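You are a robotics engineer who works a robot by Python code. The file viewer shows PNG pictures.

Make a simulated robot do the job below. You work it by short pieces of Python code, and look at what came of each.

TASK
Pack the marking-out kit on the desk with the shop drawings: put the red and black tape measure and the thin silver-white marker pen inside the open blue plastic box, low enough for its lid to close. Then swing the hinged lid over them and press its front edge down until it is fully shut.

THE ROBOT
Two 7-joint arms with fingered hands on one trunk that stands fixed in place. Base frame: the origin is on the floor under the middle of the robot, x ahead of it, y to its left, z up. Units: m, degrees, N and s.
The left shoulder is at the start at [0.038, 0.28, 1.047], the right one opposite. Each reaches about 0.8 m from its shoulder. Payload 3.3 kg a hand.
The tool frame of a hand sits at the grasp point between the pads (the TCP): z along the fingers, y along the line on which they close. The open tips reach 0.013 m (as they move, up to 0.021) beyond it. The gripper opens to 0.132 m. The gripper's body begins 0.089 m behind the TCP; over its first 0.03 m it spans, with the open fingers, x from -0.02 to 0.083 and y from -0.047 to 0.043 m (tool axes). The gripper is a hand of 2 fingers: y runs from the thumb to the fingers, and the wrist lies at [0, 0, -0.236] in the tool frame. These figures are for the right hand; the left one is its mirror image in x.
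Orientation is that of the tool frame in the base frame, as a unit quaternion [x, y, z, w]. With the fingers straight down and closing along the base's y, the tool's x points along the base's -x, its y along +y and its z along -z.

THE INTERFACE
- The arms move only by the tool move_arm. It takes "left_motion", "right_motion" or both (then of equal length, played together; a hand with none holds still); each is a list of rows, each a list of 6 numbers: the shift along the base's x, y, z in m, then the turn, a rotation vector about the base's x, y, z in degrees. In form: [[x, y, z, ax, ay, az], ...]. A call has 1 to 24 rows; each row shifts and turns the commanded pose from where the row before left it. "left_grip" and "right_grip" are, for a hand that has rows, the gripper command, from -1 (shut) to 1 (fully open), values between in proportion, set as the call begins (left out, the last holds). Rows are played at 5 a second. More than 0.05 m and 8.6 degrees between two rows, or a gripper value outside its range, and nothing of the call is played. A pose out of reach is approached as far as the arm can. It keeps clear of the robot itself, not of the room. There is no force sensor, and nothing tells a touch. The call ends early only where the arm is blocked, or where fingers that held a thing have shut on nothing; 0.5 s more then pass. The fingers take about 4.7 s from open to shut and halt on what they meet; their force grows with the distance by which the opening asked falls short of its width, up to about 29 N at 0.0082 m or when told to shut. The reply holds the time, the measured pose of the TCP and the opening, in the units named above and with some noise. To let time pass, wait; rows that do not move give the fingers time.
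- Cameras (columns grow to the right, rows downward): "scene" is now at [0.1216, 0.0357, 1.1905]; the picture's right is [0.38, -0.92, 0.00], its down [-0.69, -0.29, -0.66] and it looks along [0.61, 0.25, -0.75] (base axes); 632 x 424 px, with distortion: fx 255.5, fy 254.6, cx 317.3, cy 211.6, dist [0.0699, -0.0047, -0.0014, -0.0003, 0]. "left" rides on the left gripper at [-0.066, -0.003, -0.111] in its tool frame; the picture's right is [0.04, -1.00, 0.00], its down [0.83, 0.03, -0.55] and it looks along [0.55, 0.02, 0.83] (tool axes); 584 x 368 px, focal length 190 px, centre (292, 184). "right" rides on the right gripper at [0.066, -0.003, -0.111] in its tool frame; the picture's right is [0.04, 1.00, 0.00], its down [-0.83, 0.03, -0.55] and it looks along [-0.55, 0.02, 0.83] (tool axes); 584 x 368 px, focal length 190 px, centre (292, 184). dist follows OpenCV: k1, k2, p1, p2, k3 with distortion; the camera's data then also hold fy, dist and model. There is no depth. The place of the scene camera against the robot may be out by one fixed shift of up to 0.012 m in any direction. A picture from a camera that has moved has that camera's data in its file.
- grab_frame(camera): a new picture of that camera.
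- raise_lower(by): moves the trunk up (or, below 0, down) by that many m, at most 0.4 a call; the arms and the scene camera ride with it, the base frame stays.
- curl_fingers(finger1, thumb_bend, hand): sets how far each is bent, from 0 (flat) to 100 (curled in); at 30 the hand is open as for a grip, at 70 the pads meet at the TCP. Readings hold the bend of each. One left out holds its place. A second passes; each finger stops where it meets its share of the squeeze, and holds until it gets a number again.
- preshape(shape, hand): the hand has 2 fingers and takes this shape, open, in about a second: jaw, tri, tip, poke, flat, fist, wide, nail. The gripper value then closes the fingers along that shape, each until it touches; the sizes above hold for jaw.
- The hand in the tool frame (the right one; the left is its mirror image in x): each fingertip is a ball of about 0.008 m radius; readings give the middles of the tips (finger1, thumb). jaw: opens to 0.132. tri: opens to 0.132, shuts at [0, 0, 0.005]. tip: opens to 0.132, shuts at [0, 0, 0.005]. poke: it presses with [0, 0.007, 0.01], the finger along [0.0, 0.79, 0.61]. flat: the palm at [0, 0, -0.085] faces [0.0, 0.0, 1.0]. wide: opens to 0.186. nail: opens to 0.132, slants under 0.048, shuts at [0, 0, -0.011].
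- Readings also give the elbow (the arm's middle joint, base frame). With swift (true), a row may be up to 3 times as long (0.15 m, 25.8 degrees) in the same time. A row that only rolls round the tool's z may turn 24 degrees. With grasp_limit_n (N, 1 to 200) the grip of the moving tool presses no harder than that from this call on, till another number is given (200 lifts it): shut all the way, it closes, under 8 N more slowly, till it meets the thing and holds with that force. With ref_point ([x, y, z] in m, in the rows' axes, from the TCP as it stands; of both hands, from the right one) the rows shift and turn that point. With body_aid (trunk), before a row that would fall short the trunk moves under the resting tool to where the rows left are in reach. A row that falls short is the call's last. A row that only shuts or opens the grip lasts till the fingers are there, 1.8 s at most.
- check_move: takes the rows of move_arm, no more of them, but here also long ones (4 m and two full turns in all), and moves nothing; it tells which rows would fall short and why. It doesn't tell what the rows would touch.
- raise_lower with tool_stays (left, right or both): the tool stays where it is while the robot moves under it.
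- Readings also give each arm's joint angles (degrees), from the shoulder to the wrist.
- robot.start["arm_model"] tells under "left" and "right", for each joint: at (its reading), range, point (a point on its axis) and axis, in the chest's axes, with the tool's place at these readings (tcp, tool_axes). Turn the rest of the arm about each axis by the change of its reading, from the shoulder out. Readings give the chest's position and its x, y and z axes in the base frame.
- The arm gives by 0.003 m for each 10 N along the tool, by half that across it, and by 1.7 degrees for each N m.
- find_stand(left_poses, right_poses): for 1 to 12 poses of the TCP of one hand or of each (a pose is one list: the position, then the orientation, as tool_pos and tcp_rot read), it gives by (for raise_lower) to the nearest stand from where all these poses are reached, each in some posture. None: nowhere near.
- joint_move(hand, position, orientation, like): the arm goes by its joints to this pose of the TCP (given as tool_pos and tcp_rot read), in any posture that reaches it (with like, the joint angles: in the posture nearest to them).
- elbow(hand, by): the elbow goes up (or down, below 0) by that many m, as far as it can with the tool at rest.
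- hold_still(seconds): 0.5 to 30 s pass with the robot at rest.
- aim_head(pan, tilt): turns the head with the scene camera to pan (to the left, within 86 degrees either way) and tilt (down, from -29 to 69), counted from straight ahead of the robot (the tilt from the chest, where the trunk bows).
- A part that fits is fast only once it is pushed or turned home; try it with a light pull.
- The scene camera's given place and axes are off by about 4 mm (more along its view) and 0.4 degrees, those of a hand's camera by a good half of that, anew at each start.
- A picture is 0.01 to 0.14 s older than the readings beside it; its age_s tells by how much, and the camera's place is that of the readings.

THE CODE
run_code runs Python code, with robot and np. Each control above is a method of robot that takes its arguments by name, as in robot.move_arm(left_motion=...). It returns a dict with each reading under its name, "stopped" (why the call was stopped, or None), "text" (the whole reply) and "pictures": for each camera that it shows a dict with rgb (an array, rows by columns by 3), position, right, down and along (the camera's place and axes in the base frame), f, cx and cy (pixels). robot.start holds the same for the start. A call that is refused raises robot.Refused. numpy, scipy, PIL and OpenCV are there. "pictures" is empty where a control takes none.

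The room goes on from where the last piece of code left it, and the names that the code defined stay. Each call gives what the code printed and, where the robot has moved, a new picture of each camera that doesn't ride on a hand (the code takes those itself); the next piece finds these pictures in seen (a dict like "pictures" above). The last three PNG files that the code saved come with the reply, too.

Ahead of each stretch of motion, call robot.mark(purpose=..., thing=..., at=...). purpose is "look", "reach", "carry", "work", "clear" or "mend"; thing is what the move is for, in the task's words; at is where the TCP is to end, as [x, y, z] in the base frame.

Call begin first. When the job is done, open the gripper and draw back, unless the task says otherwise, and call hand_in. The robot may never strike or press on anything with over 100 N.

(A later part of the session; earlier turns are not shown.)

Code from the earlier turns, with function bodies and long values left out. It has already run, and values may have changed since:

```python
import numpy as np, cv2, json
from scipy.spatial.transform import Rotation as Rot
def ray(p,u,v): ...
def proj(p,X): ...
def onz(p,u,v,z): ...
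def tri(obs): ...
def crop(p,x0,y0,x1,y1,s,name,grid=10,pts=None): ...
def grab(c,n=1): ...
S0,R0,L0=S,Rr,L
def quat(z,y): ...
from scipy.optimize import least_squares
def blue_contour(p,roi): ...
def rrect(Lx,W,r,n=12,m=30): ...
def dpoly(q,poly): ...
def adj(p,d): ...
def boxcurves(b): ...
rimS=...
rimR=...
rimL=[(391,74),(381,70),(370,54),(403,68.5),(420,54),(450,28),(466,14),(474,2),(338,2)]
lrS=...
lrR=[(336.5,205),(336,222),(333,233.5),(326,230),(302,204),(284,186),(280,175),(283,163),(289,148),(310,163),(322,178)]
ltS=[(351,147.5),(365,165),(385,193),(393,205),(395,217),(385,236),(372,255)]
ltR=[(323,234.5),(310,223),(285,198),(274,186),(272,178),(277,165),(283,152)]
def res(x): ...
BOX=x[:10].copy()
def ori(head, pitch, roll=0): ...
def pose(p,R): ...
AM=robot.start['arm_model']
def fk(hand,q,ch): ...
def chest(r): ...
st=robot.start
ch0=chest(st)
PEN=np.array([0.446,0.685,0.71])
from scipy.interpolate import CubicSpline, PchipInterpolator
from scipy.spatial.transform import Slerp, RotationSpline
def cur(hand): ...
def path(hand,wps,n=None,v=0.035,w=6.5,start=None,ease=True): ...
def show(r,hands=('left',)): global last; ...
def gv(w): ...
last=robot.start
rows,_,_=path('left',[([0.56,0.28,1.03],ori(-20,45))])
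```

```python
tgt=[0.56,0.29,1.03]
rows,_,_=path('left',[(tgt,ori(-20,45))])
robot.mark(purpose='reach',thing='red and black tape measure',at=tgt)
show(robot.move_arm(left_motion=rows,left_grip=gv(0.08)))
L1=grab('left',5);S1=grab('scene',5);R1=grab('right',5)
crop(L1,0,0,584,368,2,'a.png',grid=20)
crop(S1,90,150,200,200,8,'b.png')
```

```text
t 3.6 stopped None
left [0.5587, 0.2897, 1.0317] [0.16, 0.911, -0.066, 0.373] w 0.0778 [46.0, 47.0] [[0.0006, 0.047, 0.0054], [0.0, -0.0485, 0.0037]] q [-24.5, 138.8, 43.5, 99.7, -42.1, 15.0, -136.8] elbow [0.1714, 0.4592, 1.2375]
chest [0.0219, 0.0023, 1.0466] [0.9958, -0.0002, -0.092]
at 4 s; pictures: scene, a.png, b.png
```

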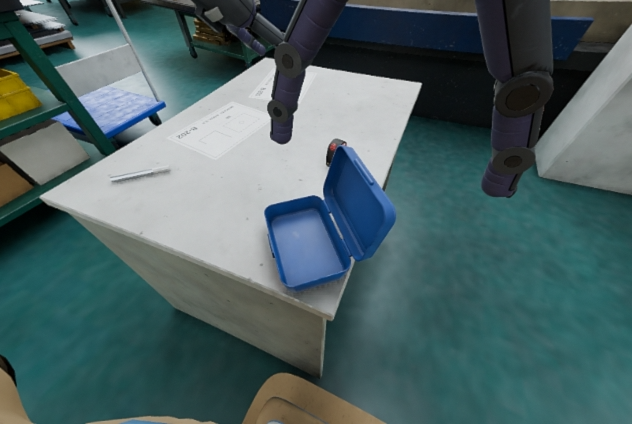

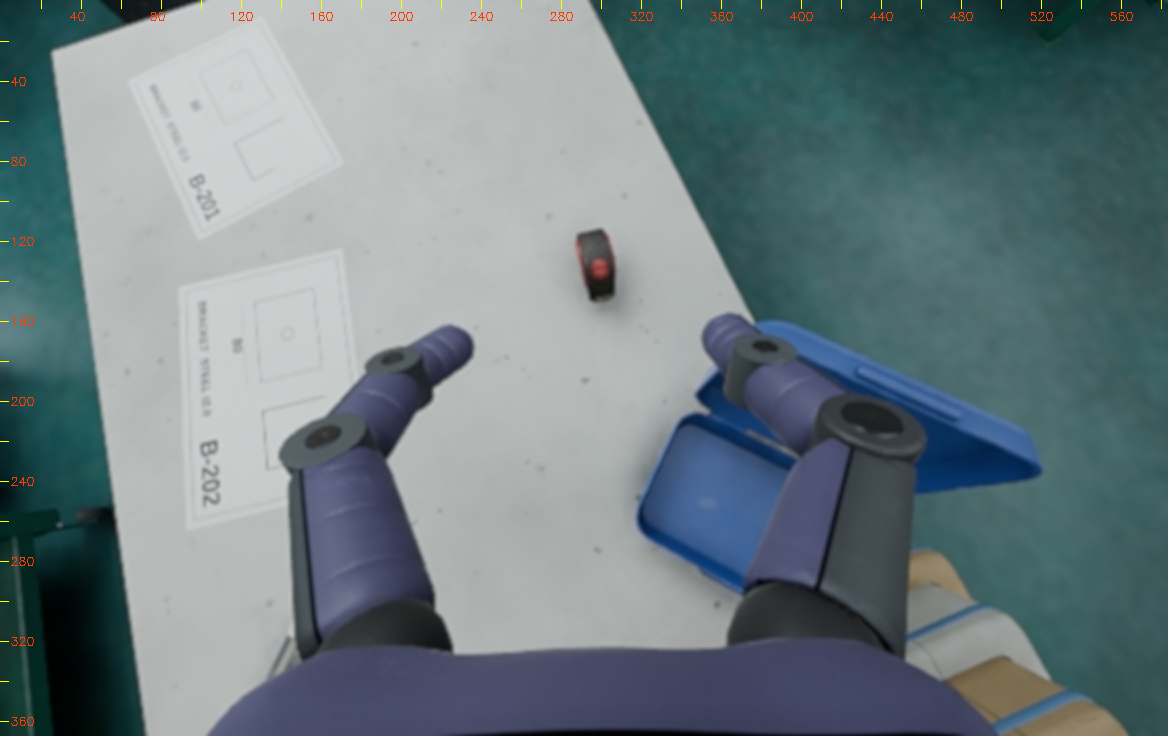

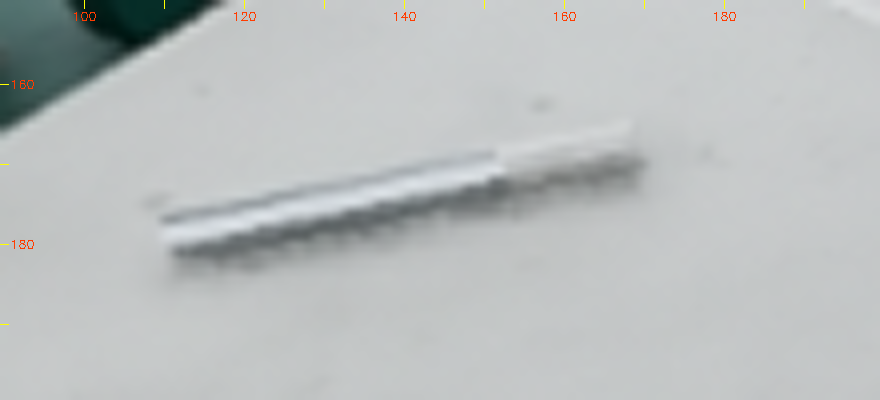

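```python
robot.mark(purpose='reach',thing='red and black tape measure',at=[0.56,0.29,0.87])
show(robot.raise_lower(by=-0.16),('left','right'))
L2=grab('left',5);S2=grab('scene',5);R2=grab('right',5)
crop(L2,0,0,584,368,2,'a.png',grid=20)
crop(R2,0,0,584,368,2,'b.png',grid=20)
crop(S2,0,0,632,424,2,'c.png',grid=20)
print(S2['position'],S2['along'])
```

```text
t 4.2 stopped the arm was blocked (arm near the robot's body); the commanded pose is now the measured one
left [0.5572, 0.289, 1.031] [0.159, 0.911, -0.066, 0.374] w 0.0778 [46.0, 47.0] [[0.0006, 0.047, 0.0054], [0.0, -0.0485, 0.0037]] q [-24.4, 138.8, 43.6, 99.7, -42.1, 15.0, -136.7] elbow [0.1714, 0.4558, 1.2365]
right [0.2784, 0.0527, 1.0864] [0.0, 1.0, -0.001, -0.001] w 0.1318 [30.0, 30.0] [[0.0001, 0.0741, 0.0047], [0.0, -0.0739, 0.0052]] q [156.0, -20.2, -130.1, 52.2, 68.3, 101.1, -149.9] elbow [0.1831, -0.1575, 1.268]
chest [0.022, 0.0024, 1.0466] [0.9958, -0.0002, -0.0921]
[0.1227 0.0359 1.1898] [ 0.6113  0.2541 -0.7495]
at 4 s; pictures: scene, a.png, b.png, c.png
```

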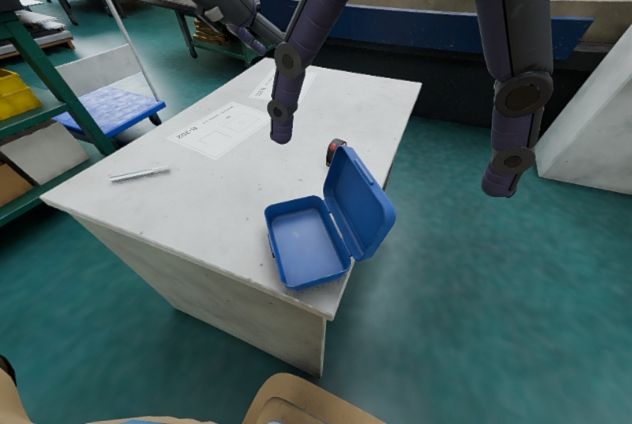

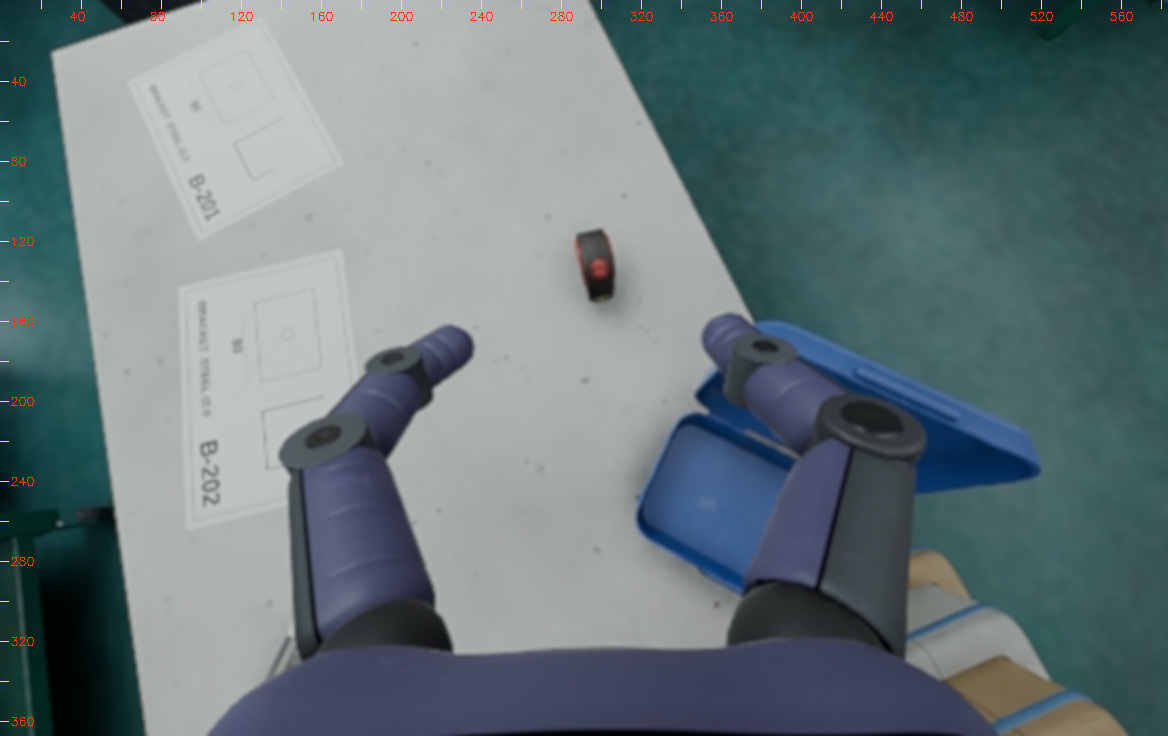

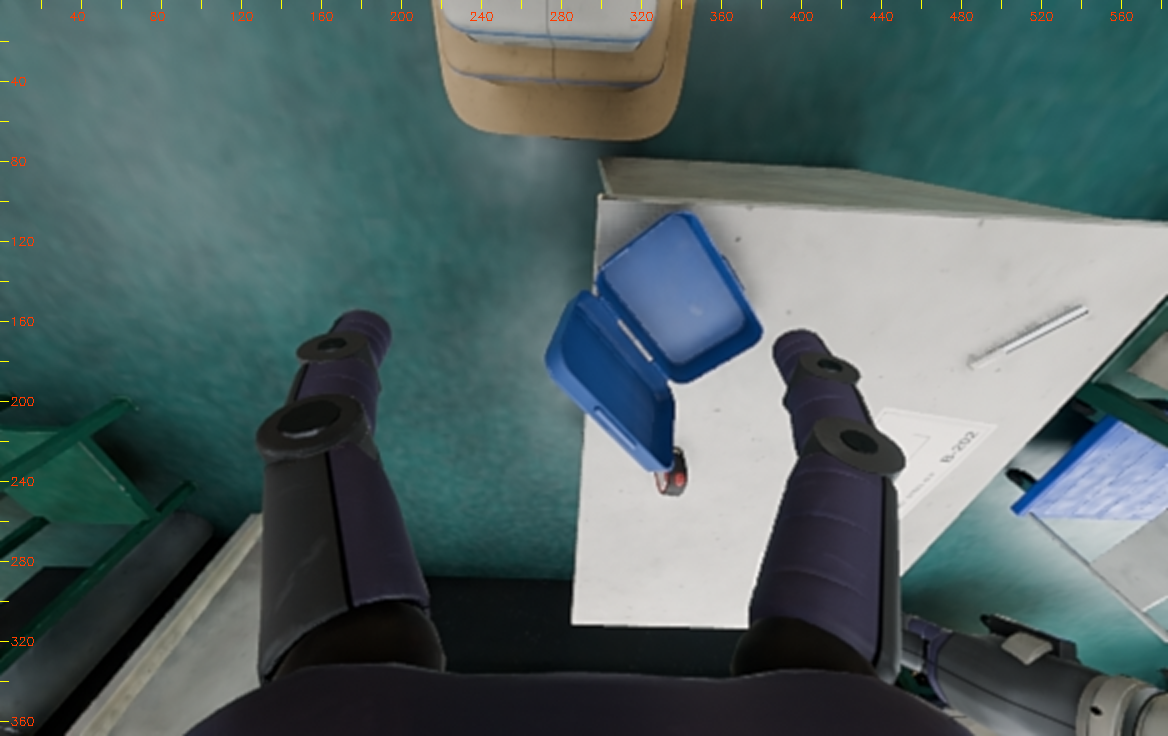

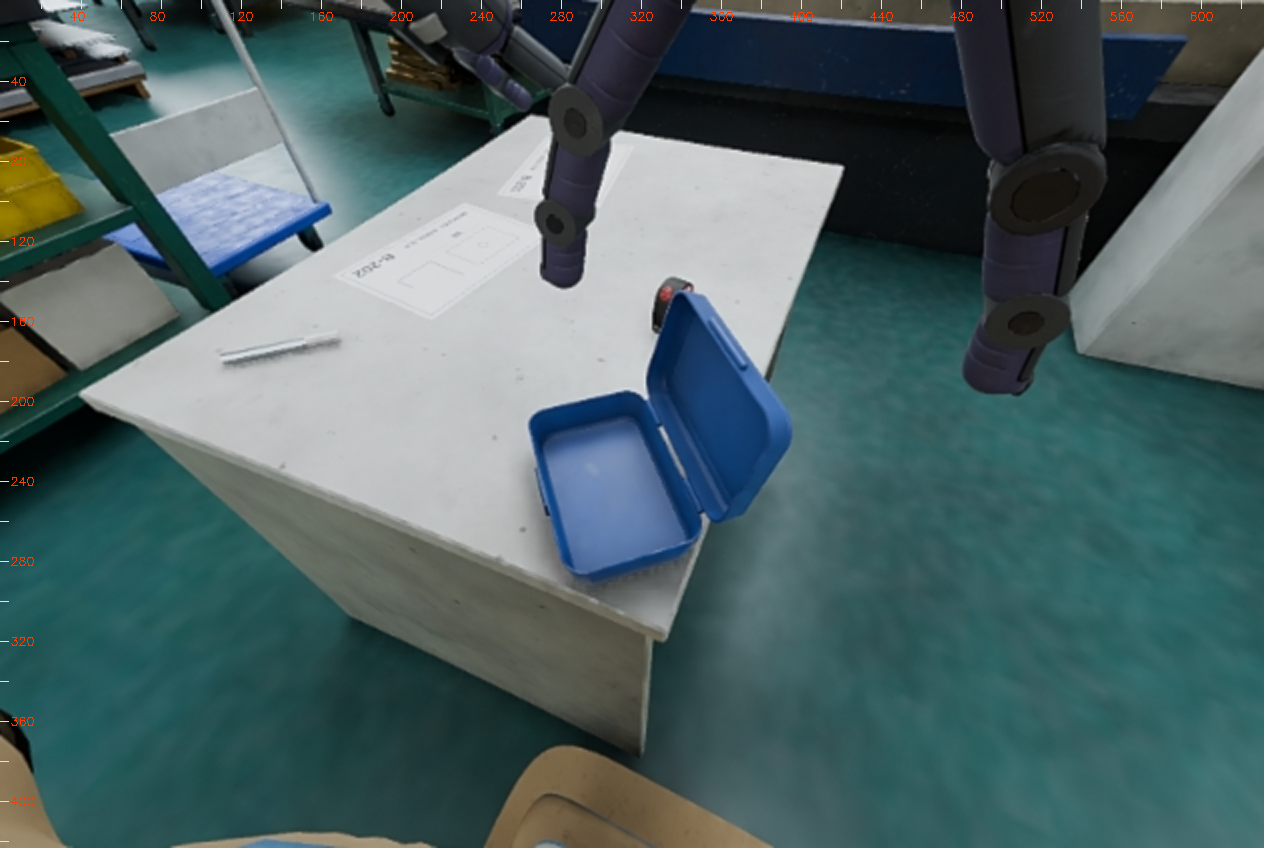

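```python
print(last['text'][:300])
def ik(hand,p,R,ch,q0,wreg=0.002):
    lo,hi=np.array(AM[hand]['range']).T;Rm=R.as_matrix();q0=np.clip(q0,lo+.1,hi-.1)
    def f(q):
        pp,RR,_=fk(hand,q,ch);return np.r_[(pp-p)*100,Rot.from_matrix(RR@Rm.T).as_rotvec()*20,(q-q0)*wreg]
    s=least_squares(f,q0,bounds=(lo,hi));return s.x,np.linalg.norm(s.fun[:6])
e1=np.array([np.cos(BOX[2]),np.sin(BOX[2]),0]);e2=np.array([-e1[1],e1[0],0]);ez=np.array([0,0,1.])
RW=ori(85,50,180)
rows,P_,Q=path('right',[([0.44,-0.06,1.07],RW)])
print(len(rows),np.abs(rows).max(0))
print(robot.check_move(right_motion=rows)['text'])
q=np.array(last['right_joint angles'])
for p,R in zip(P_,Q):
    q,e=ik('right',p,R,chest(last),q);print(p,q.round(),round(e,3),fk('right',q,chest(last))[2][3])
crop(L1,275,105,320,160,16,'a.png',grid=5)
```

```text
clock: 4.2
left_tool_pos: [0.5572, 0.289, 1.031]
left_tcp_rot: [0.159, 0.911, -0.066, 0.374]
left_grip_width: 0.0778
left_shape: jaw
left_bend: [46.0, 47.0]
left_fingertips: [[0.0006, 0.047, 0.0054], [0.0, -0.0485, 0.0037]]
left_joint angles: [-24.4, 138.8, 43.6, 99.7, -42.1, 15.0, -136.7]
left_elbo
21 [0.0098 0.0068 0.001  2.0035 1.8258 5.5098]
every row is in reach
right fingertips at the last pose, as now bent (base frame): [[0.513, -0.065, 1.068], [0.366, -0.052, 1.068]]
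[0.2784 0.0527 1.0864] [ 155.  -21. -130.   51.   68.  102. -151.] 0.0 [ 0.187  -0.1568  1.2663]
[0.2824 0.0499 1.086 ] [ 155.  -20. -131.   52.   68.  100. -149.] 0.0 [ 0.1896 -0.1611  1.2669]
[0.2876 0.0463 1.0855] [ 155.  -19. -133.   52.   68.   99. -148.] 0.0 [ 0.1926 -0.1665  1.2676]
[0.2937 0.042  1.0848] [ 154.  -17. -134.   53.   69.   97. -146.] 0.0 [ 0.196  -0.173   1.2685]
[0.3007 0.0372 1.0841] [ 154.  -16. -137.   54.   69.   95. -144.] 0.0 [ 0.1993 -0.1803  1.2695]
[0.3084 0.0318 1.0834] [ 154.  -15. -139.   55.   70.   92. -142.] 0.0 [ 0.2024 -0.1882  1.2706]
[0.3168 0.0259 1.0825] [ 153.  -13. -142.   56.   70.   89. -140.] 0.0 [ 0.205  -0.1966  1.2719]
[0.3257 0.0197 1.0816] [ 153.  -12. -145.   58.   70.   86. -138.] 0.0 [ 0.207  -0.2051  1.2735]
[0.335  0.0132 1.0807] [ 151.  -11. -147.   55.   78.   85. -128.] 0.003 [ 0.2191 -0.2113  1.2661]
[0.3445 0.0066 1.0797] [ 147.   -9. -147.   51.   84.   85. -117.] 0.116 [ 0.2334 -0.2182  1.2557]
[ 0.3543 -0.0002  1.0787] [ 145.   -7. -147.   50.   84.   85. -113.] 0.431 [ 0.2419 -0.2278  1.2502]
[ 0.3641 -0.0071  1.0777] [ 143.   -5. -147.   49.   84.   85. -109.] 0.756 [ 0.2496 -0.2372  1.2444]
[ 0.3739 -0.0139  1.0767] [ 141.   -4. -147.   48.   84.   85. -105.] 1.085 [ 0.2567 -0.2462  1.2385]
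[ 0.3834 -0.0205  1.0757] [ 140.   -2. -147.   47.   84.   85. -101.] 1.415 [ 0.263  -0.2546  1.2325]
[ 0.3927 -0.027   1.0748] [ 138.   -0. -147.   45.   84.   85.  -98.] 1.739 [ 0.2686 -0.2624  1.2265]
[ 0.4016 -0.0332  1.0739] [ 137.    1. -147.   44.   84.   84.  -94.] 2.053 [ 0.2734 -0.2695  1.2207]
[ 0.41   -0.0391  1.073 ] [ 135.    2. -147.   42.   84.   84.  -91.] 2.351 [ 0.2776 -0.2757  1.2152]
[ 0.4177 -0.0445  1.0723] [ 134.    3. -147.   41.   84.   84.  -88.] 2.626 [ 0.2812 -0.2811  1.21  ]
[ 0.4247 -0.0493  1.0716] [ 133.    4. -147.   40.   84.   83.  -85.] 2.876 [ 0.2843 -0.2856  1.2053]
[ 0.4308 -0.0536  1.0709] [ 132.    5. -147.   39.   84.   83.  -82.] 3.093 [ 0.2868 -0.2893  1.2012]
[ 0.436  -0.0572  1.0704] [ 131.    5. -147.   37.   84.   83.  -80.] 3.275 [ 0.2888 -0.2922  1.1977]
[ 0.44 -0.06  1.07] [ 130.    6. -147.   37.   84.   83.  -78.] 3.417 [ 0.2904 -0.2943  1.1949]
at 4 s; pictures: scene, a.png
```

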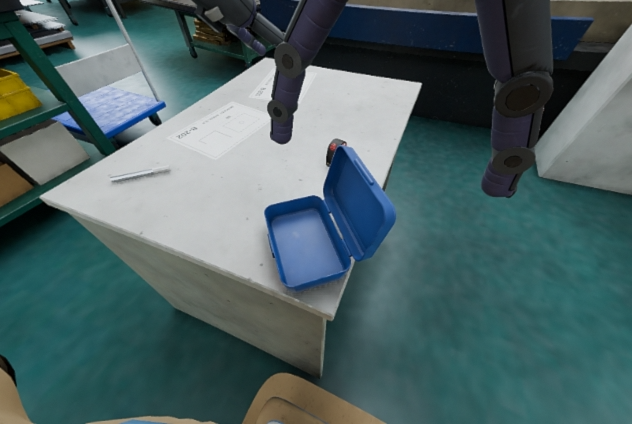

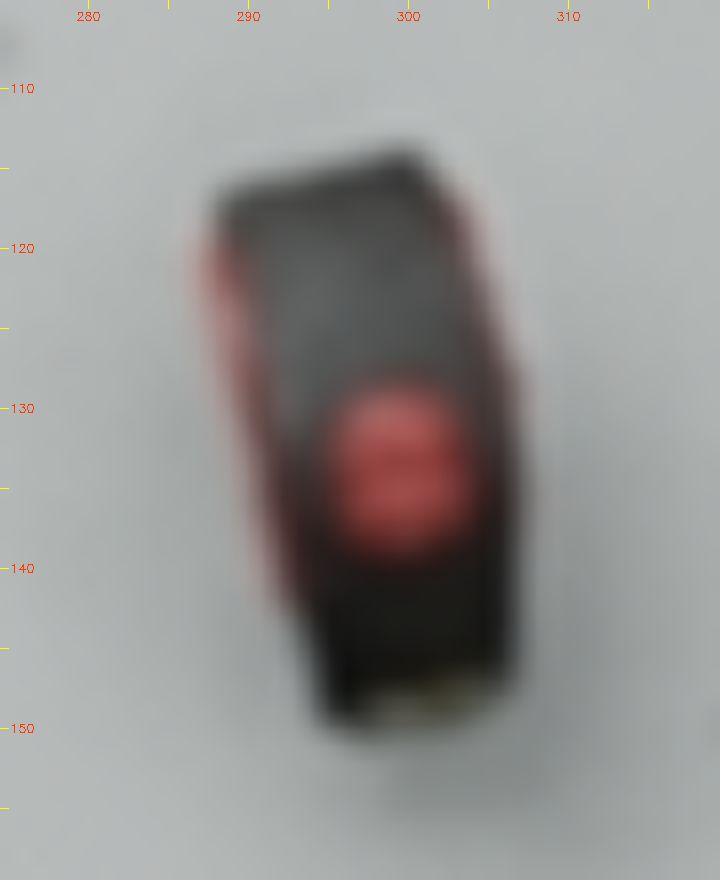

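```python
rows,P_,Q=path('right',[([0.44,-0.06,1.07],RW)],n=19)
robot.mark(purpose='reach',thing='hinged lid',at=[0.44,-0.06,1.07])
show(robot.move_arm(right_motion=rows,right_grip=-1),('left','right'))
```

```text
t 9.5 stopped None
left [0.5571, 0.2886, 1.0311] [0.159, 0.911, -0.066, 0.374] w 0.0778 [46.0, 47.0] [[0.0006, 0.047, 0.0054], [0.0, -0.0485, 0.0037]] q [-24.4, 138.6, 43.5, 99.9, -42.0, 14.9, -136.8] elbow [0.1711, 0.457, 1.2393]
right [0.4393, -0.0626, 1.0709] [0.693, 0.634, 0.251, -0.233] w 0.0385 [73.0, 46.0] [[0.0005, 0.0017, 0.0036], [0.0001, -0.0507, 0.005]] q [154.6, 20.2, -140.1, 88.2, 1.6, 56.5, -150.0] elbow [0.1992, -0.3637, 1.2765]
chest [0.0225, 0.0014, 1.0484] [0.9958, -0.0001, -0.092]
at 10 s; pictures: scene
```

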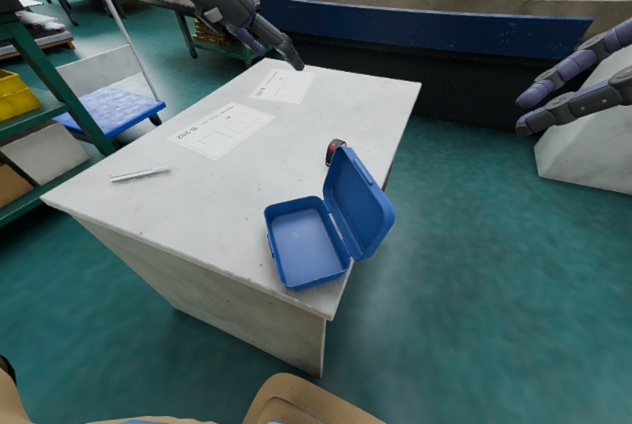

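```python
print(last['text'][-400:])
R3=grab('right',4);S3=grab('scene',5)
robot.mark(purpose='reach',thing='red and black tape measure',at=[0.557,0.289,0.871])
show(robot.raise_lower(by=-0.16),('left','right'))
L4=grab('left',5);S4=grab('scene',5);R4=grab('right',5)
crop(L4,0,0,584,368,2,'a.png',grid=20)
crop(R4,0,0,584,368,2,'b.png',grid=20)
crop(S4,0,0,632,424,2,'c.png',grid=20)
print(S4['position'],S4['along'])
```

```text
], [0.0001, -0.0507, 0.005]]
right_joint angles: [154.6, 20.2, -140.1, 88.2, 1.6, 56.5, -150.0]
right_elbow: [0.1992, -0.3637, 1.2765]
right joints allow a turn about the tool's z of: [360.0, -20.0]
trunk travel left (down, up): [-0.329, 0.432]
chest position: [0.0225, 0.0014, 1.0484]
chest axes: [[0.9958, -0.0001, -0.092], [0.0, 1.0, -0.0007], [0.092, 0.0007, 0.9958]]
head pan, tilt: [22.6, 48.3]
t 14.1 stopped None
left [0.5564, 0.2871, 0.8719] [0.159, 0.911, -0.063, 0.375] w 0.0778 [46.0, 47.0] [[0.0006, 0.047, 0.0054], [0.0, -0.0485, 0.0037]] q [-2.7, 146.6, 21.7, 108.0, -23.6, 17.3, -127.1] elbow [0.1587, 0.4316, 1.1175]
right [0.4377, -0.0617, 0.9127] [0.693, 0.635, 0.25, -0.233] w 0.0 [71.0, 69.0] [[0.0, 0.0039, 0.0049], [0.0005, -0.0093, 0.0038]] q [162.2, 26.0, -128.7, 94.7, -14.9, 53.6, -156.1] elbow [0.2173, -0.3888, 1.1097]
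chest [0.0496, 0.0004, 0.8878] [0.9748, -0.0001, -0.2232]
[0.1636 0.0341 1.0263] [ 0.6109  0.2552 -0.7495]
at 14 s; pictures: scene, a.png, b.png, c.png
```

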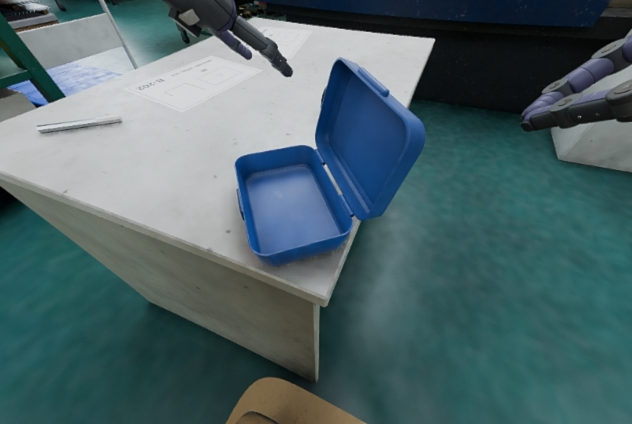

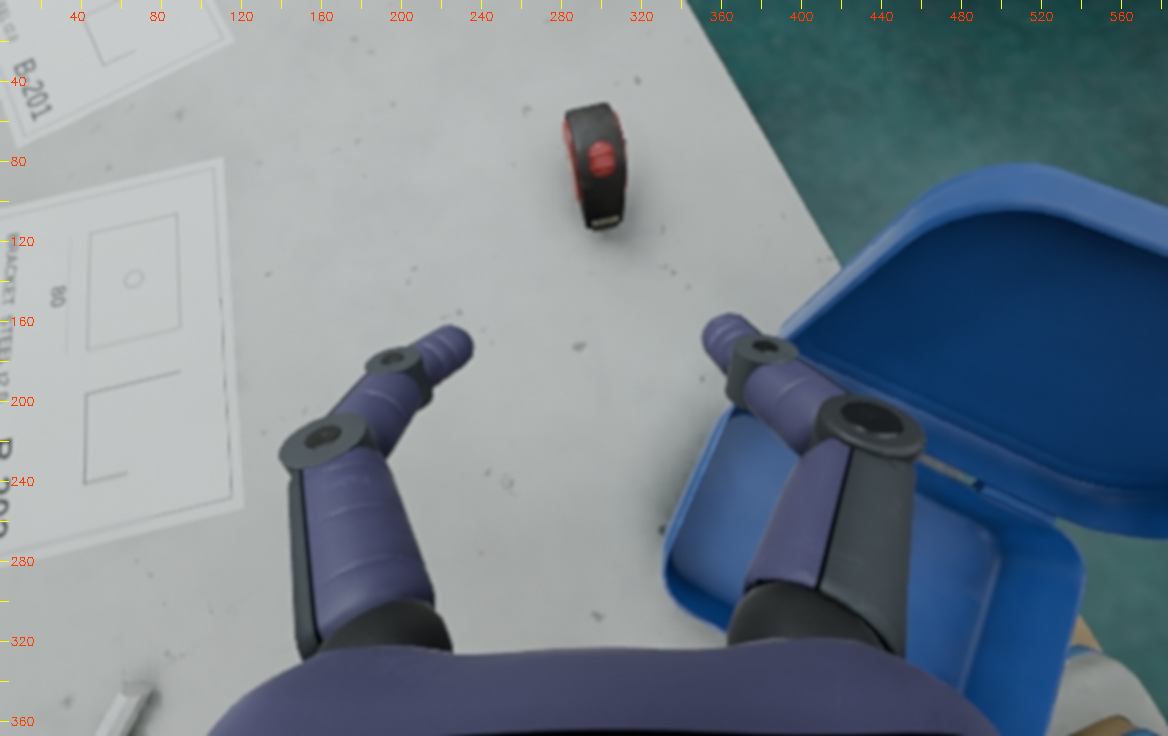

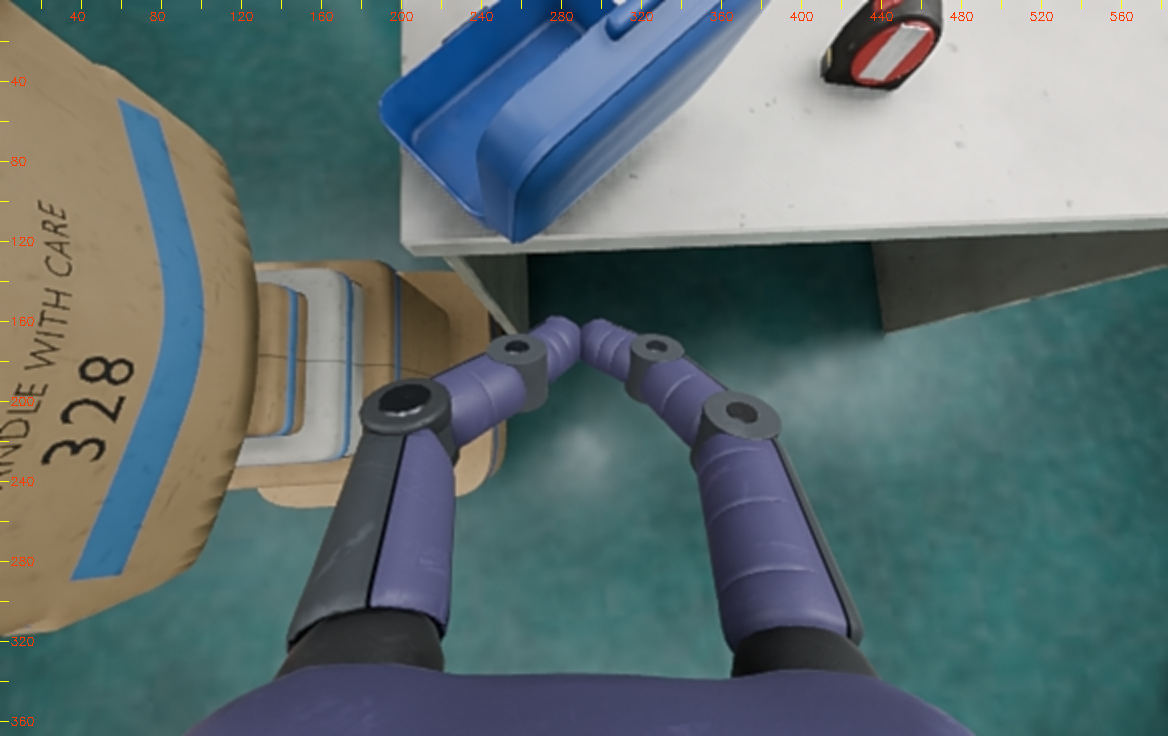

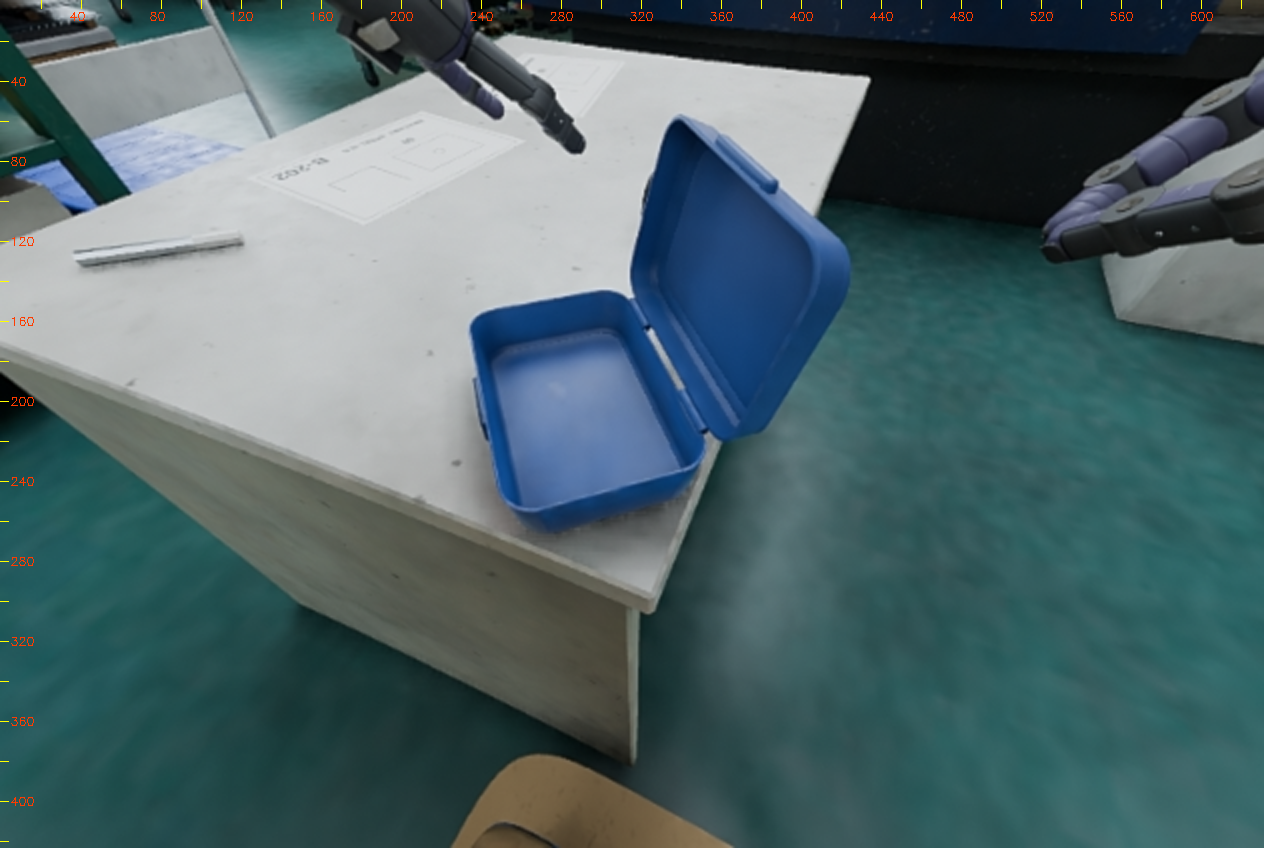

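```python
from scipy.ndimage import gaussian_filter
def spot(p,u,v,r=3):
    g=p['rgb'].astype(float).mean(2);d=gaussian_filter(g,3.5)-gaussian_filter(g,1.1)
    u0,v0=int(round(u)),int(round(v));w=d[v0-r:v0+r+1,u0-r:u0+r+1];j,i=np.unravel_index(w.argmax(),w.shape);u0+=i-r;v0+=j-r
    du=(d[v0,u0+1]-d[v0,u0-1])/(2*(2*d[v0,u0]-d[v0,u0+1]-d[v0,u0-1]));dv=(d[v0+1,u0]-d[v0-1,u0])/(2*(2*d[v0,u0]-d[v0+1,u0]-d[v0-1,u0]))
    a,b=u0+du,v0+dv
    return (a,b) if np.hypot(a-u,b-v)<2 else (u,v)
V=dict(S0=S0,L0=L0,R0=R0,L1=L1,R1=R1,S3=S3,R3=R3,L4=L4,R4=R4,S4=S4)
spots=[[('S0',261,264.2),('L0',335.5,50),('R0',368.2,119),('L1',358,302),('S4',228,231)],
[('S0',141.5,233),('L0',175.7,80.3),('S4',65,191),('R1',490,111)],
[('S0',300,179.7),('R0',357.7,204.3),('L1',292.5,190),('L4',289.5,173),('S4',288,134)],
[('S0',247,218.7),('R0',393.6,155.3),('L1',298.5,275),('L4',298.5,308),('S4',215,176.5)],
[('S0',368,150.7),('R0',309.7,244.5),('L1',312,98),('L4',318.5,40),('R4',479,72)],
[('L1',318.5,248),('L4',330.5,264.5)],
[('L4',351,189),('R4',316.5,87.5)],
[('L4',33.5,350.5),('S3',157.2,162.5),('R0',498.2,184)]]
spots=[[(c,)+spot(V[c],u,v) for c,u,v in ob] for ob in spots]
spots+=[[('S0',41,196.5),('L0',17.3,92.8)],[('S0',333,316),('L0',430,72.3),('R0',298.7,98),('S4',327.5,299.5),('R4',200.5,120.5)],
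[('S3',216,159.5),('S4',181.5,112),('L4',121.5,254)],[('S4',262,70.5),('L4',111.5,78.5),('L1',171,124.5)]]
def cal(p,kind,D=None):
    d=(CAL if D is None else D)['SLR'.index(kind)]
    A=np.stack([p['right'],p['down'],p['along']],1)
    return adj(p,np.r_[A@d[:3],A@d[3:]])
rimS4=[(235,163),(241,155.7),(270,150),(300,145),(311,146.5),(238.5,185),(246,232),(252,250),(265,255),(300,247),(335,238),(351,228)]
rimL4=[(363,205),(350,230),(337,258),(331,283),(336,301),(350,311),(541.5,283),(537,268),(533,325),(527,355)]
rimR4=[(189.5,54),(195,43),(215,24),(200,72),(215,88),(230,103)]
rimL1=[(318.5,258),(326,237),(338,213),(346,206.7),(326,270),(345,281),(368,294.5)]
lrS4=[(315,135),(322,105),(330,74),(339,59.5),(355,75),(390,107),(408,128),(400,157),(380,198),(366,219)]
def res2(x):
    D=x[11:29].reshape(3,6);cams={k:cal(V[k],k[0],D) for k in V}
    rim,lr,lt=boxcurves(x[:10]);o=[]
    for c,q,cv_ in [('S0',rimS,rim),('R0',rimR,rim),('L0',rimL,rim),('S0',lrS,lr),('R0',lrR,lr),('S0',ltS,lt),('R0',ltR,lt),('S4',rimS4,rim),('L4',rimL4,rim),('R4',rimR4,rim),('L1',rimL1,rim),('S4',lrS4,lr)]:
        o+=list(dpoly(q,proj(cams[c],cv_))/0.9)
    for i,ob in enumerate(spots):
        X=np.r_[x[29+2*i:31+2*i],x[10]]
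        for c,u,v in ob:o+=list((proj(cams[c],X)[0]-[u,v])/0.5)
    o+=list(x[11:14]/0.008)+list(x[14:17]/0.007)+list(x[17:20]/0.0025)+list(x[20:23]/0.004)+list(x[23:26]/0.0025)+list(x[26:29]/0.004)
    return np.array(o)
x0=np.r_[BOX,0.717,np.zeros(18),np.concatenate([onz(V[ob[0][0]],*ob[0][1:],0.717)[:2] for ob in spots])]
so=least_squares(res2,x0,loss='soft_l1',x_scale=0.01);x=so.x
sd=np.sqrt(np.diag(np.linalg.inv(so.jac.T@so.jac)))
print(x[:11],np.degrees(x[[2,7]]),'\nsd',sd[:11],'\n',x[11:29].reshape(3,6),so.cost,len(so.fun),np.sort(np.abs(so.fun))[-6:])
BOX=x[:10].copy();CAL=x[11:29].reshape(3,6).copy();ZD=x[10]
crop(L4,265,40,330,125,10,'a.png',grid=5)
crop(R4,400,0,480,55,12,'b.png',grid=5)
crop(R3,0,0,584,368,2,'c.png',grid=20)
```

```text
[0.4081 0.1808 0.7138 0.2097 0.138  0.0263 0.761  1.8252 0.0209 0.0031 0.7187] [ 40.8949 104.5782] 
sd [0.0008 0.0012 0.004  0.001  0.0011 0.0014 0.0013 0.0088 0.001  0.0009 0.0014] 
 [[ 0.0034 -0.0036  0.0022 -0.0033  0.0009 -0.0031]
 [-0.0005 -0.0012  0.0004  0.0036 -0.0006  0.0083]
 [ 0.004   0.0003  0.0007 -0.0004 -0.0006 -0.0007]] 170.5678932919585 230 [ 2.5479  2.6123  2.7837  3.017  39.8211 82.242 ]
at 14 s; pictures: a.png, b.png, c.png
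```

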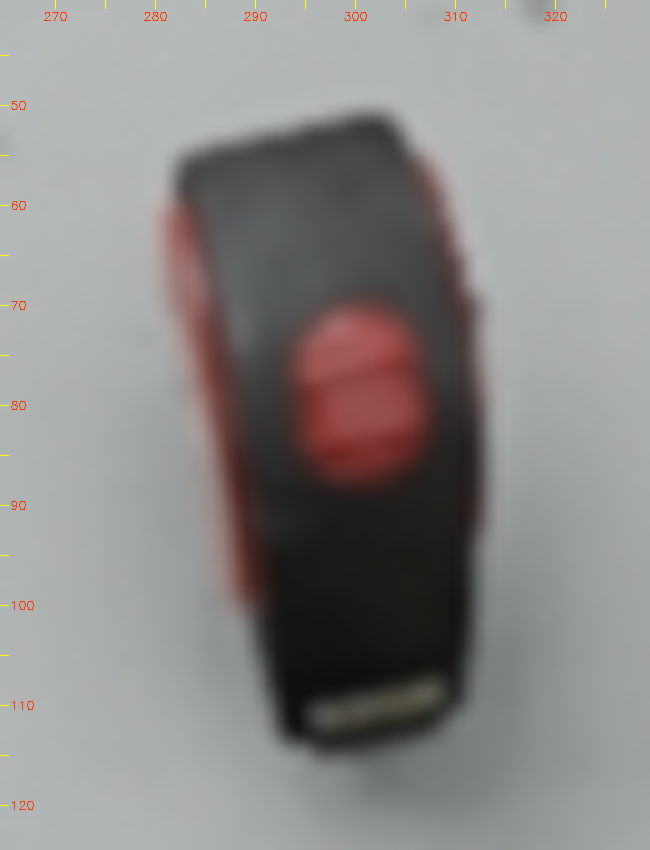

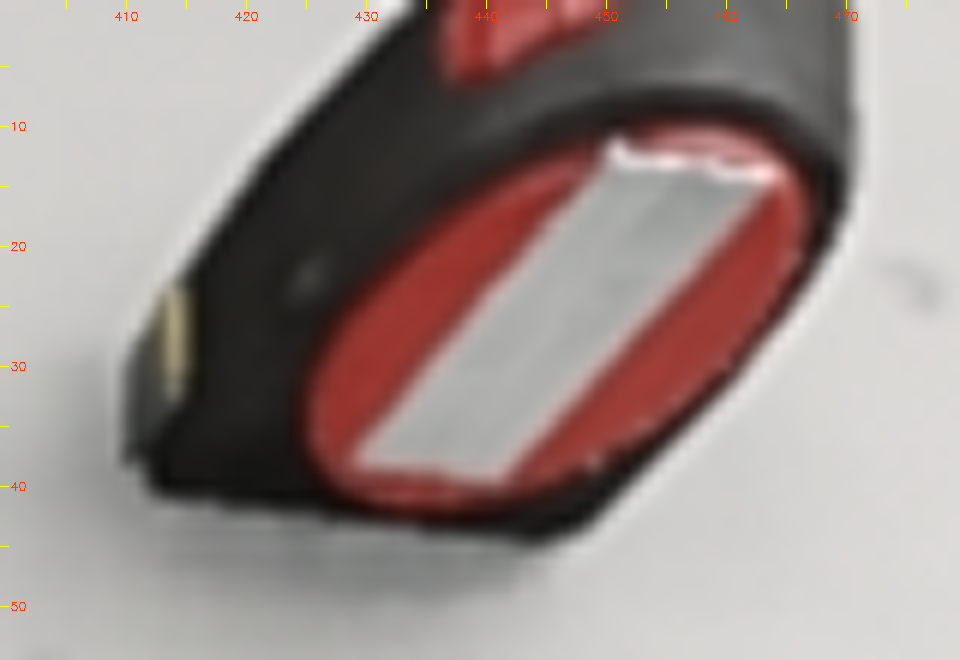

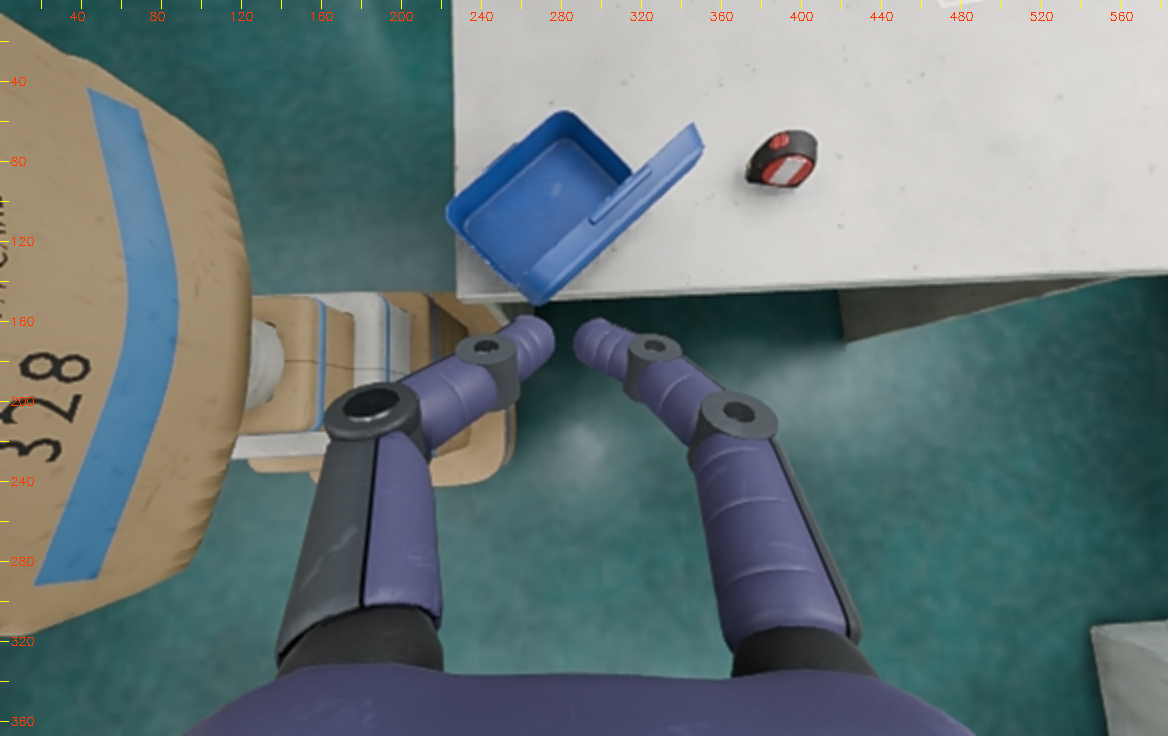

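```python
cams={k:cal(V[k],k[0]) for k in V}
keep=[]
for i,ob in enumerate(spots):
    e=max(np.linalg.norm(proj(cams[c],np.r_[x[29+2*i:31+2*i],x[10]])[0]-[u,v]) for c,u,v in ob)
    if e<4:keep.append(ob)
spots=keep
x0=np.r_[BOX,ZD,CAL.ravel(),np.concatenate([onz(V[ob[0][0]],*ob[0][1:],ZD)[:2] for ob in spots])]
so=least_squares(res2,x0,loss='soft_l1',x_scale=0.01);x=so.x
print(x[:11],np.degrees(x[[2,7]]),x[11:29].reshape(3,6),so.cost)
BOX=x[:10].copy();CAL=x[11:29].reshape(3,6).copy();ZD=x[10]
cams={k:cal(V[k],k[0]) for k in V};c=cams
print('hook',tri([(c['L4'],302.3,109.8),(c['R4'],414,28),(c['L1'],301,148.3),(c['S0'],328,163.5)]))
print('button',tri([(c['L4'],300.5,79),(c['R3'],389.5,70.5),(c['L1'],299.5,134),(c['S0'],332.5,146.5)]))
print('front corners',onz(c['L4'],292.3,113.7,ZD+.002),onz(c['L4'],311,110,ZD+.002),'right base',onz(c['R4'],412,40.5,ZD),onz(c['R4'],445,44.8,ZD))
print('top back',onz(c['L4'],282,55,ZD+.06),onz(c['L4'],304,50,ZD+.06))
print('left face',[onz(c['L4'],u,v,ZD+h) for u,v,h in[(280.5,60,.052),(287.5,100,.02)]],'right',[onz(c['L4'],u,v,ZD+h) for u,v,h in[(308,55,.052),(313.5,93,.02)]])
def onplane(p,u,v,P0,n):
    o,d=ray(p,u,v);return o+d*((P0-o)@n)/(d@n)
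a=onz(c['R4'],412,40.5,ZD);b=onz(c['R4'],445,44.8,ZD);uu=(b-a)/np.linalg.norm(b-a);nn=np.cross(ez,uu);print(np.degrees(np.arctan2(uu[1],uu[0])))
for u,v in[(446,25.8),(458,7.5),(470,15),(460,33),(449,43),(425,33),(464,12),(433,41.5),(466.5,18)]:
    X=onplane(c['R4'],u,v,a-nn*0.002,nn);print((u,v),X,(X-a)@uu,X[2]-ZD)
```

```text
[0.4084 0.1806 0.7137 0.2098 0.138  0.0264 0.7612 1.8252 0.0208 0.0031 0.7192] [ 40.8931 104.5737] [[ 0.0037 -0.0039  0.0022 -0.0031  0.001  -0.0029]
 [-0.0003 -0.0018  0.0003  0.0031 -0.0008  0.0087]
 [ 0.0032  0.0003  0.0012 -0.0012  0.0005 -0.0007]] 47.94897198822865
hook (array([0.6823, 0.2272, 0.7323]), [0.001, 0.0016, 0.0016, 0.0036])
button (array([0.6957, 0.2248, 0.7818]), [0.0008, 0.0006, 0.0004, 0.0002])
front corners [0.6883 0.2407 0.7212] [0.6826 0.2108 0.7212] right base [0.6858 0.2126 0.7192] [0.7477 0.2018 0.7192]
top back [0.7411 0.2324 0.7792] [0.7364 0.2021 0.7792]
left face [array([0.7421, 0.235 , 0.7712]), array([0.7019, 0.2424, 0.7392])] right [array([0.7341, 0.1968, 0.7712]), array([0.6973, 0.2016, 0.7392])]
-9.897202967505706
(446, 25.8) [0.7195 0.2047 0.7553] 0.03454145536991932 0.036069422042233956
(458, 7.5) [0.7138 0.2057 0.7845] 0.028752910260045696 0.06523241741369756
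(470, 15) [0.74   0.2012 0.7763] 0.05534256344296465 0.057118318421897074
(460, 33) [0.7512 0.1992 0.7464] 0.06669912040399792 0.02717035239977217
(449, 43) [0.7495 0.1995 0.7257] 0.06504650276772153 0.006445256848750747
(425, 33) [0.6962 0.2088 0.7384] 0.010870291776197718 0.01917911673435735
(464, 12) [0.7277 0.2033 0.7794] 0.04282786164596324 0.060200233076244225
(433, 41.5) [0.7209 0.2045 0.7245] 0.03596972625407497 0.005313011501047349
(466.5, 18) [0.7391 0.2013 0.7714] 0.054436532901374894 0.05215781962749877
at 14 s; pictures: none, as the robot has not moved
```

```python
e1=np.array([np.cos(BOX[2]),np.sin(BOX[2]),0]);e2=np.array([-e1[1],e1[0],0])
def B(s1,s2,z): return np.array([BOX[0],BOX[1],0])+s1*e1+s2*e2+z*ez
def toB(X): X=np.array(X)-[BOX[0],BOX[1],0];return np.stack([X@e1,X@e2,X@ez],-1)
RG=ori(-10,45);zG=RG.as_matrix()[:,2];G=np.array([0.715,0.2208,0.7665])
rows,_,_=path('left',[(G-0.065*zG,RG),(G,RG)],v=0.022)
ck=robot.check_move(left_motion=rows)['text'];print(len(rows),ck)
if ck.startswith('every row'):
    robot.mark(purpose='reach',thing='red and black tape measure',at=G.tolist())
    show(robot.move_arm(left_motion=rows))
    L5=grab('left',3);R5=grab('right',3)
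    crop(L5,0,0,584,368,2,'a.png',grid=20);crop(R5,360,0,500,70,8,'b.png')
```

```text
13 left hand would fall short: row 8, 9, 10, 11, 12, 13 (row 8: joint 2 at its end (1 is at the shoulder); short by 0.018 m and 1.0 degrees; another posture of the arm reaches the last pose; with body_aid the robot looks for a place from which the rows are in reach)
left fingertips at the last pose, as now bent (base frame): [[0.728, 0.268, 0.762], [0.711, 0.175, 0.763]]
at 14 s; pictures: scene
```

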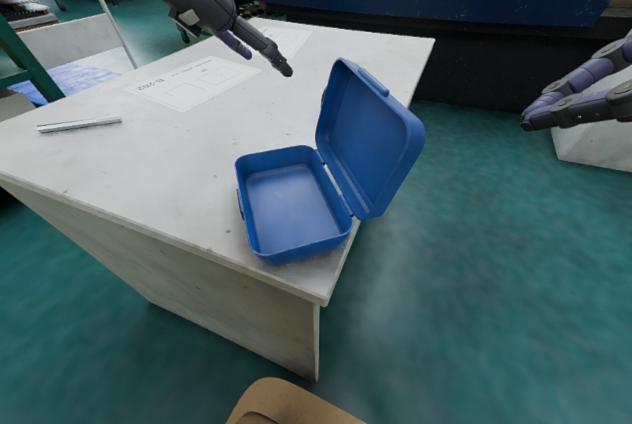

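```python
ch=chest(last);qc=np.array(last['left_joint angles'])
PG=G-0.085*zG
def handpts(p,R):
    loc=[[0,.056,.012],[0,-.056,.012],[0,.067,-.05],[0,-.067,-.05]]+[[a,b,c_] for a in(.022,-.083) for b in(-.047,.047) for c_ in(-.089,-.13)]+[[a,b,-.236] for a in(-.045,.045) for b in(-.045,.045)]
    return p+np.array(loc)@R.T
def dense(cv_,n=8): return np.vstack([np.linspace(a,b,n) for a,b in zip(cv_[:-1],cv_[1:])])
obst=np.vstack([dense(k) for k in boxcurves(BOX)])
sols=[]
for j1 in range(70,171,10):
    q,e=ik('left',PG,RG,ch,np.array([j1,25,-j1+10,75,0,30,-90.]))
    q2,e2_=ik('left',PG,RG,ch,np.array([j1,25,-j1+10,75,30,-30,-170.]))
    for q,e in((q,e),(q2,e2_)):
        if e>0.05: continue
        tr=[fk('left',qc+(q-qc)*t,ch) for t in np.linspace(0,1,25)]
        ps=np.array([t[0] for t in tr]);hp=np.vstack([handpts(t[0],t[1]) for t in tr])
        d=(ps[-1]-ps[0]);d/=np.linalg.norm(d);dev=np.linalg.norm(np.cross(ps-ps[0],d),axis=1).max()
        print(q.round(),'elbow',tr[-1][2][3].round(3),'dev %.3f'%dev,'mid',ps[12].round(3),'zmin %.3f'%hp[:,2].min(),'box %.3f'%np.linalg.norm(hp[:,None]-obst,axis=2).min())
```

```text
[ 131.   31. -101.   81.  -64.   -6. -138.] elbow [0.301 0.405 1.007] dev 0.268 mid [0.552 0.532 0.769] zmin 0.693 box 0.031
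[ 119.   31.  -76.   77.  -77.  -18. -147.] elbow [0.319 0.404 0.965] dev 0.287 mid [0.547 0.573 0.786] zmin 0.701 box 0.031
[ 136.   30. -110.   83.  -58.   -2. -134.] elbow [0.293 0.401 1.024] dev 0.260 mid [0.555 0.513 0.763] zmin 0.691 box 0.031
[ 123.   31.  -85.   78.  -73.  -13. -144.] elbow [0.312 0.406 0.98 ] dev 0.280 mid [0.548 0.56  0.78 ] zmin 0.699 box 0.031
[ 141.   28. -120.   84.  -51.    2. -130.] elbow [0.285 0.394 1.042] dev 0.252 mid [0.56  0.49  0.758] zmin 0.687 box 0.027
[ 128.   31.  -95.   80.  -67.   -9. -141.] elbow [0.305 0.406 0.996] dev 0.272 mid [0.55  0.543 0.773] zmin 0.695 box 0.031
[ 146.   26. -129.   85.  -44.    5. -126.] elbow [0.278 0.384 1.058] dev 0.245 mid [0.564 0.467 0.753] zmin 0.684 box 0.018
[ 134.   31. -105.   82.  -61.   -4. -137.] elbow [0.297 0.403 1.015] dev 0.264 mid [0.553 0.524 0.767] zmin 0.692 box 0.031
[ 149.   23. -137.   87.  -37.    7. -121.] elbow [0.271 0.373 1.072] dev 0.238 mid [0.569 0.443 0.748] zmin 0.681 box 0.007
[ 139.   29. -115.   83.  -55.    0. -132.] elbow [0.289 0.398 1.033] dev 0.256 mid [0.557 0.502 0.761] zmin 0.689 box 0.030
[ 152.   20. -144.   87.  -31.    9. -117.] elbow [0.265 0.361 1.083] dev 0.232 mid [0.573 0.421 0.745] zmin 0.678 box 0.005
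[ 144.   27. -125.   85.  -48.    4. -128.] elbow [0.281 0.389 1.05 ] dev 0.248 mid [0.562 0.478 0.755] zmin 0.686 box 0.023
[ 153.   18. -147.   88.  -28.   10. -116.] elbow [0.263 0.355 1.087] dev 0.230 mid [0.574 0.412 0.743] zmin 0.677 box 0.006
[ 148.   24. -134.   86.  -40.    6. -123.] elbow [0.274 0.378 1.066] dev 0.241 mid [0.567 0.453 0.75 ] zmin 0.682 box 0.013
[ 153.   18. -147.   88.  -28.   10. -116.] elbow [0.263 0.355 1.087] dev 0.230 mid [0.574 0.412 0.743] zmin 0.677 box 0.006
[ 151.   21. -141.   87.  -34.    9. -119.] elbow [0.268 0.366 1.079] dev 0.234 mid [0.571 0.43  0.746] zmin 0.680 box 0.004
[ 153.   18. -147.   88.  -28.   10. -116.] elbow [0.263 0.355 1.087] dev 0.230 mid [0.574 0.412 0.743] zmin 0.677 box 0.006
[ 153.   18. -147.   88.  -28.   10. -116.] elbow [0.263 0.355 1.087] dev 0.230 mid [0.574 0.412 0.743] zmin 0.677 box 0.006
[ 153.   18. -147.   88.  -28.   10. -116.] elbow [0.263 0.355 1.087] dev 0.230 mid [0.574 0.412 0.743] zmin 0.677 box 0.006
[ 153.   18. -147.   88.  -28.   10. -116.] elbow [0.263 0.355 1.087] dev 0.230 mid [0.574 0.412 0.743] zmin 0.677 box 0.006
[ 153.   18. -147.   88.  -28.   10. -116.] elbow [0.263 0.355 1.087] dev 0.230 mid [0.574 0.412 0.743] zmin 0.677 box 0.006
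[ 153.   18. -147.   88.  -28.   10. -116.] elbow [0.263 0.355 1.087] dev 0.230 mid [0.574 0.412 0.743] zmin 0.677 box 0.006
at 14 s; pictures: none, as the robot has not moved
```

```python
TC=np.array([0.7225,0.2195,0.754])
for hd in(-10,-14,-18,-22,-26):
    for pt in(12,18,24,30,36):
        R=ori(hd,pt);z=R.as_matrix()[:,2];g=TC-0.011*z+[0,0,0.004]
        rows,_,_=path('left',[(g-0.06*z,R),(g,R)],v=0.022)
        print(hd,pt,robot.check_move(left_motion=rows)['text'].split('\n')[0][:150], round(ik('left',g,R,ch,qc)[1],2))
```

```text
-10 12 every row is in reach 0.0
-10 18 every row is in reach 0.0
-10 24 every row is in reach 0.0
-10 30 every row is in reach 0.01
-10 36 left hand would fall short: row 12, 13 (row 12: joint 1, 2 at its end (1 is at the shoulder); short by 0.008 m and 0.0 degrees; another posture of the 0.57
-14 12 every row is in reach 0.0
-14 18 every row is in reach 0.0
-14 24 every row is in reach 0.0
-14 30 every row is in reach 0.0
-14 36 every row is in reach 0.03
-18 12 every row is in reach 0.0
-18 18 every row is in reach 0.0
-18 24 every row is in reach 0.0
-18 30 every row is in reach 0.0
-18 36 every row is in reach 0.01
-22 12 every row is in reach 0.0
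-22 18 every row is in reach 0.0
-22 24 every row is in reach 0.0
-22 30 every row is in reach 0.0
-22 36 every row is in reach 0.01
-26 12 every row is in reach 0.0
-26 18 every row is in reach 0.0
-26 24 every row is in reach 0.0
-26 30 every row is in reach 0.0
-26 36 every row is in reach 0.01
at 14 s; pictures: scene
```

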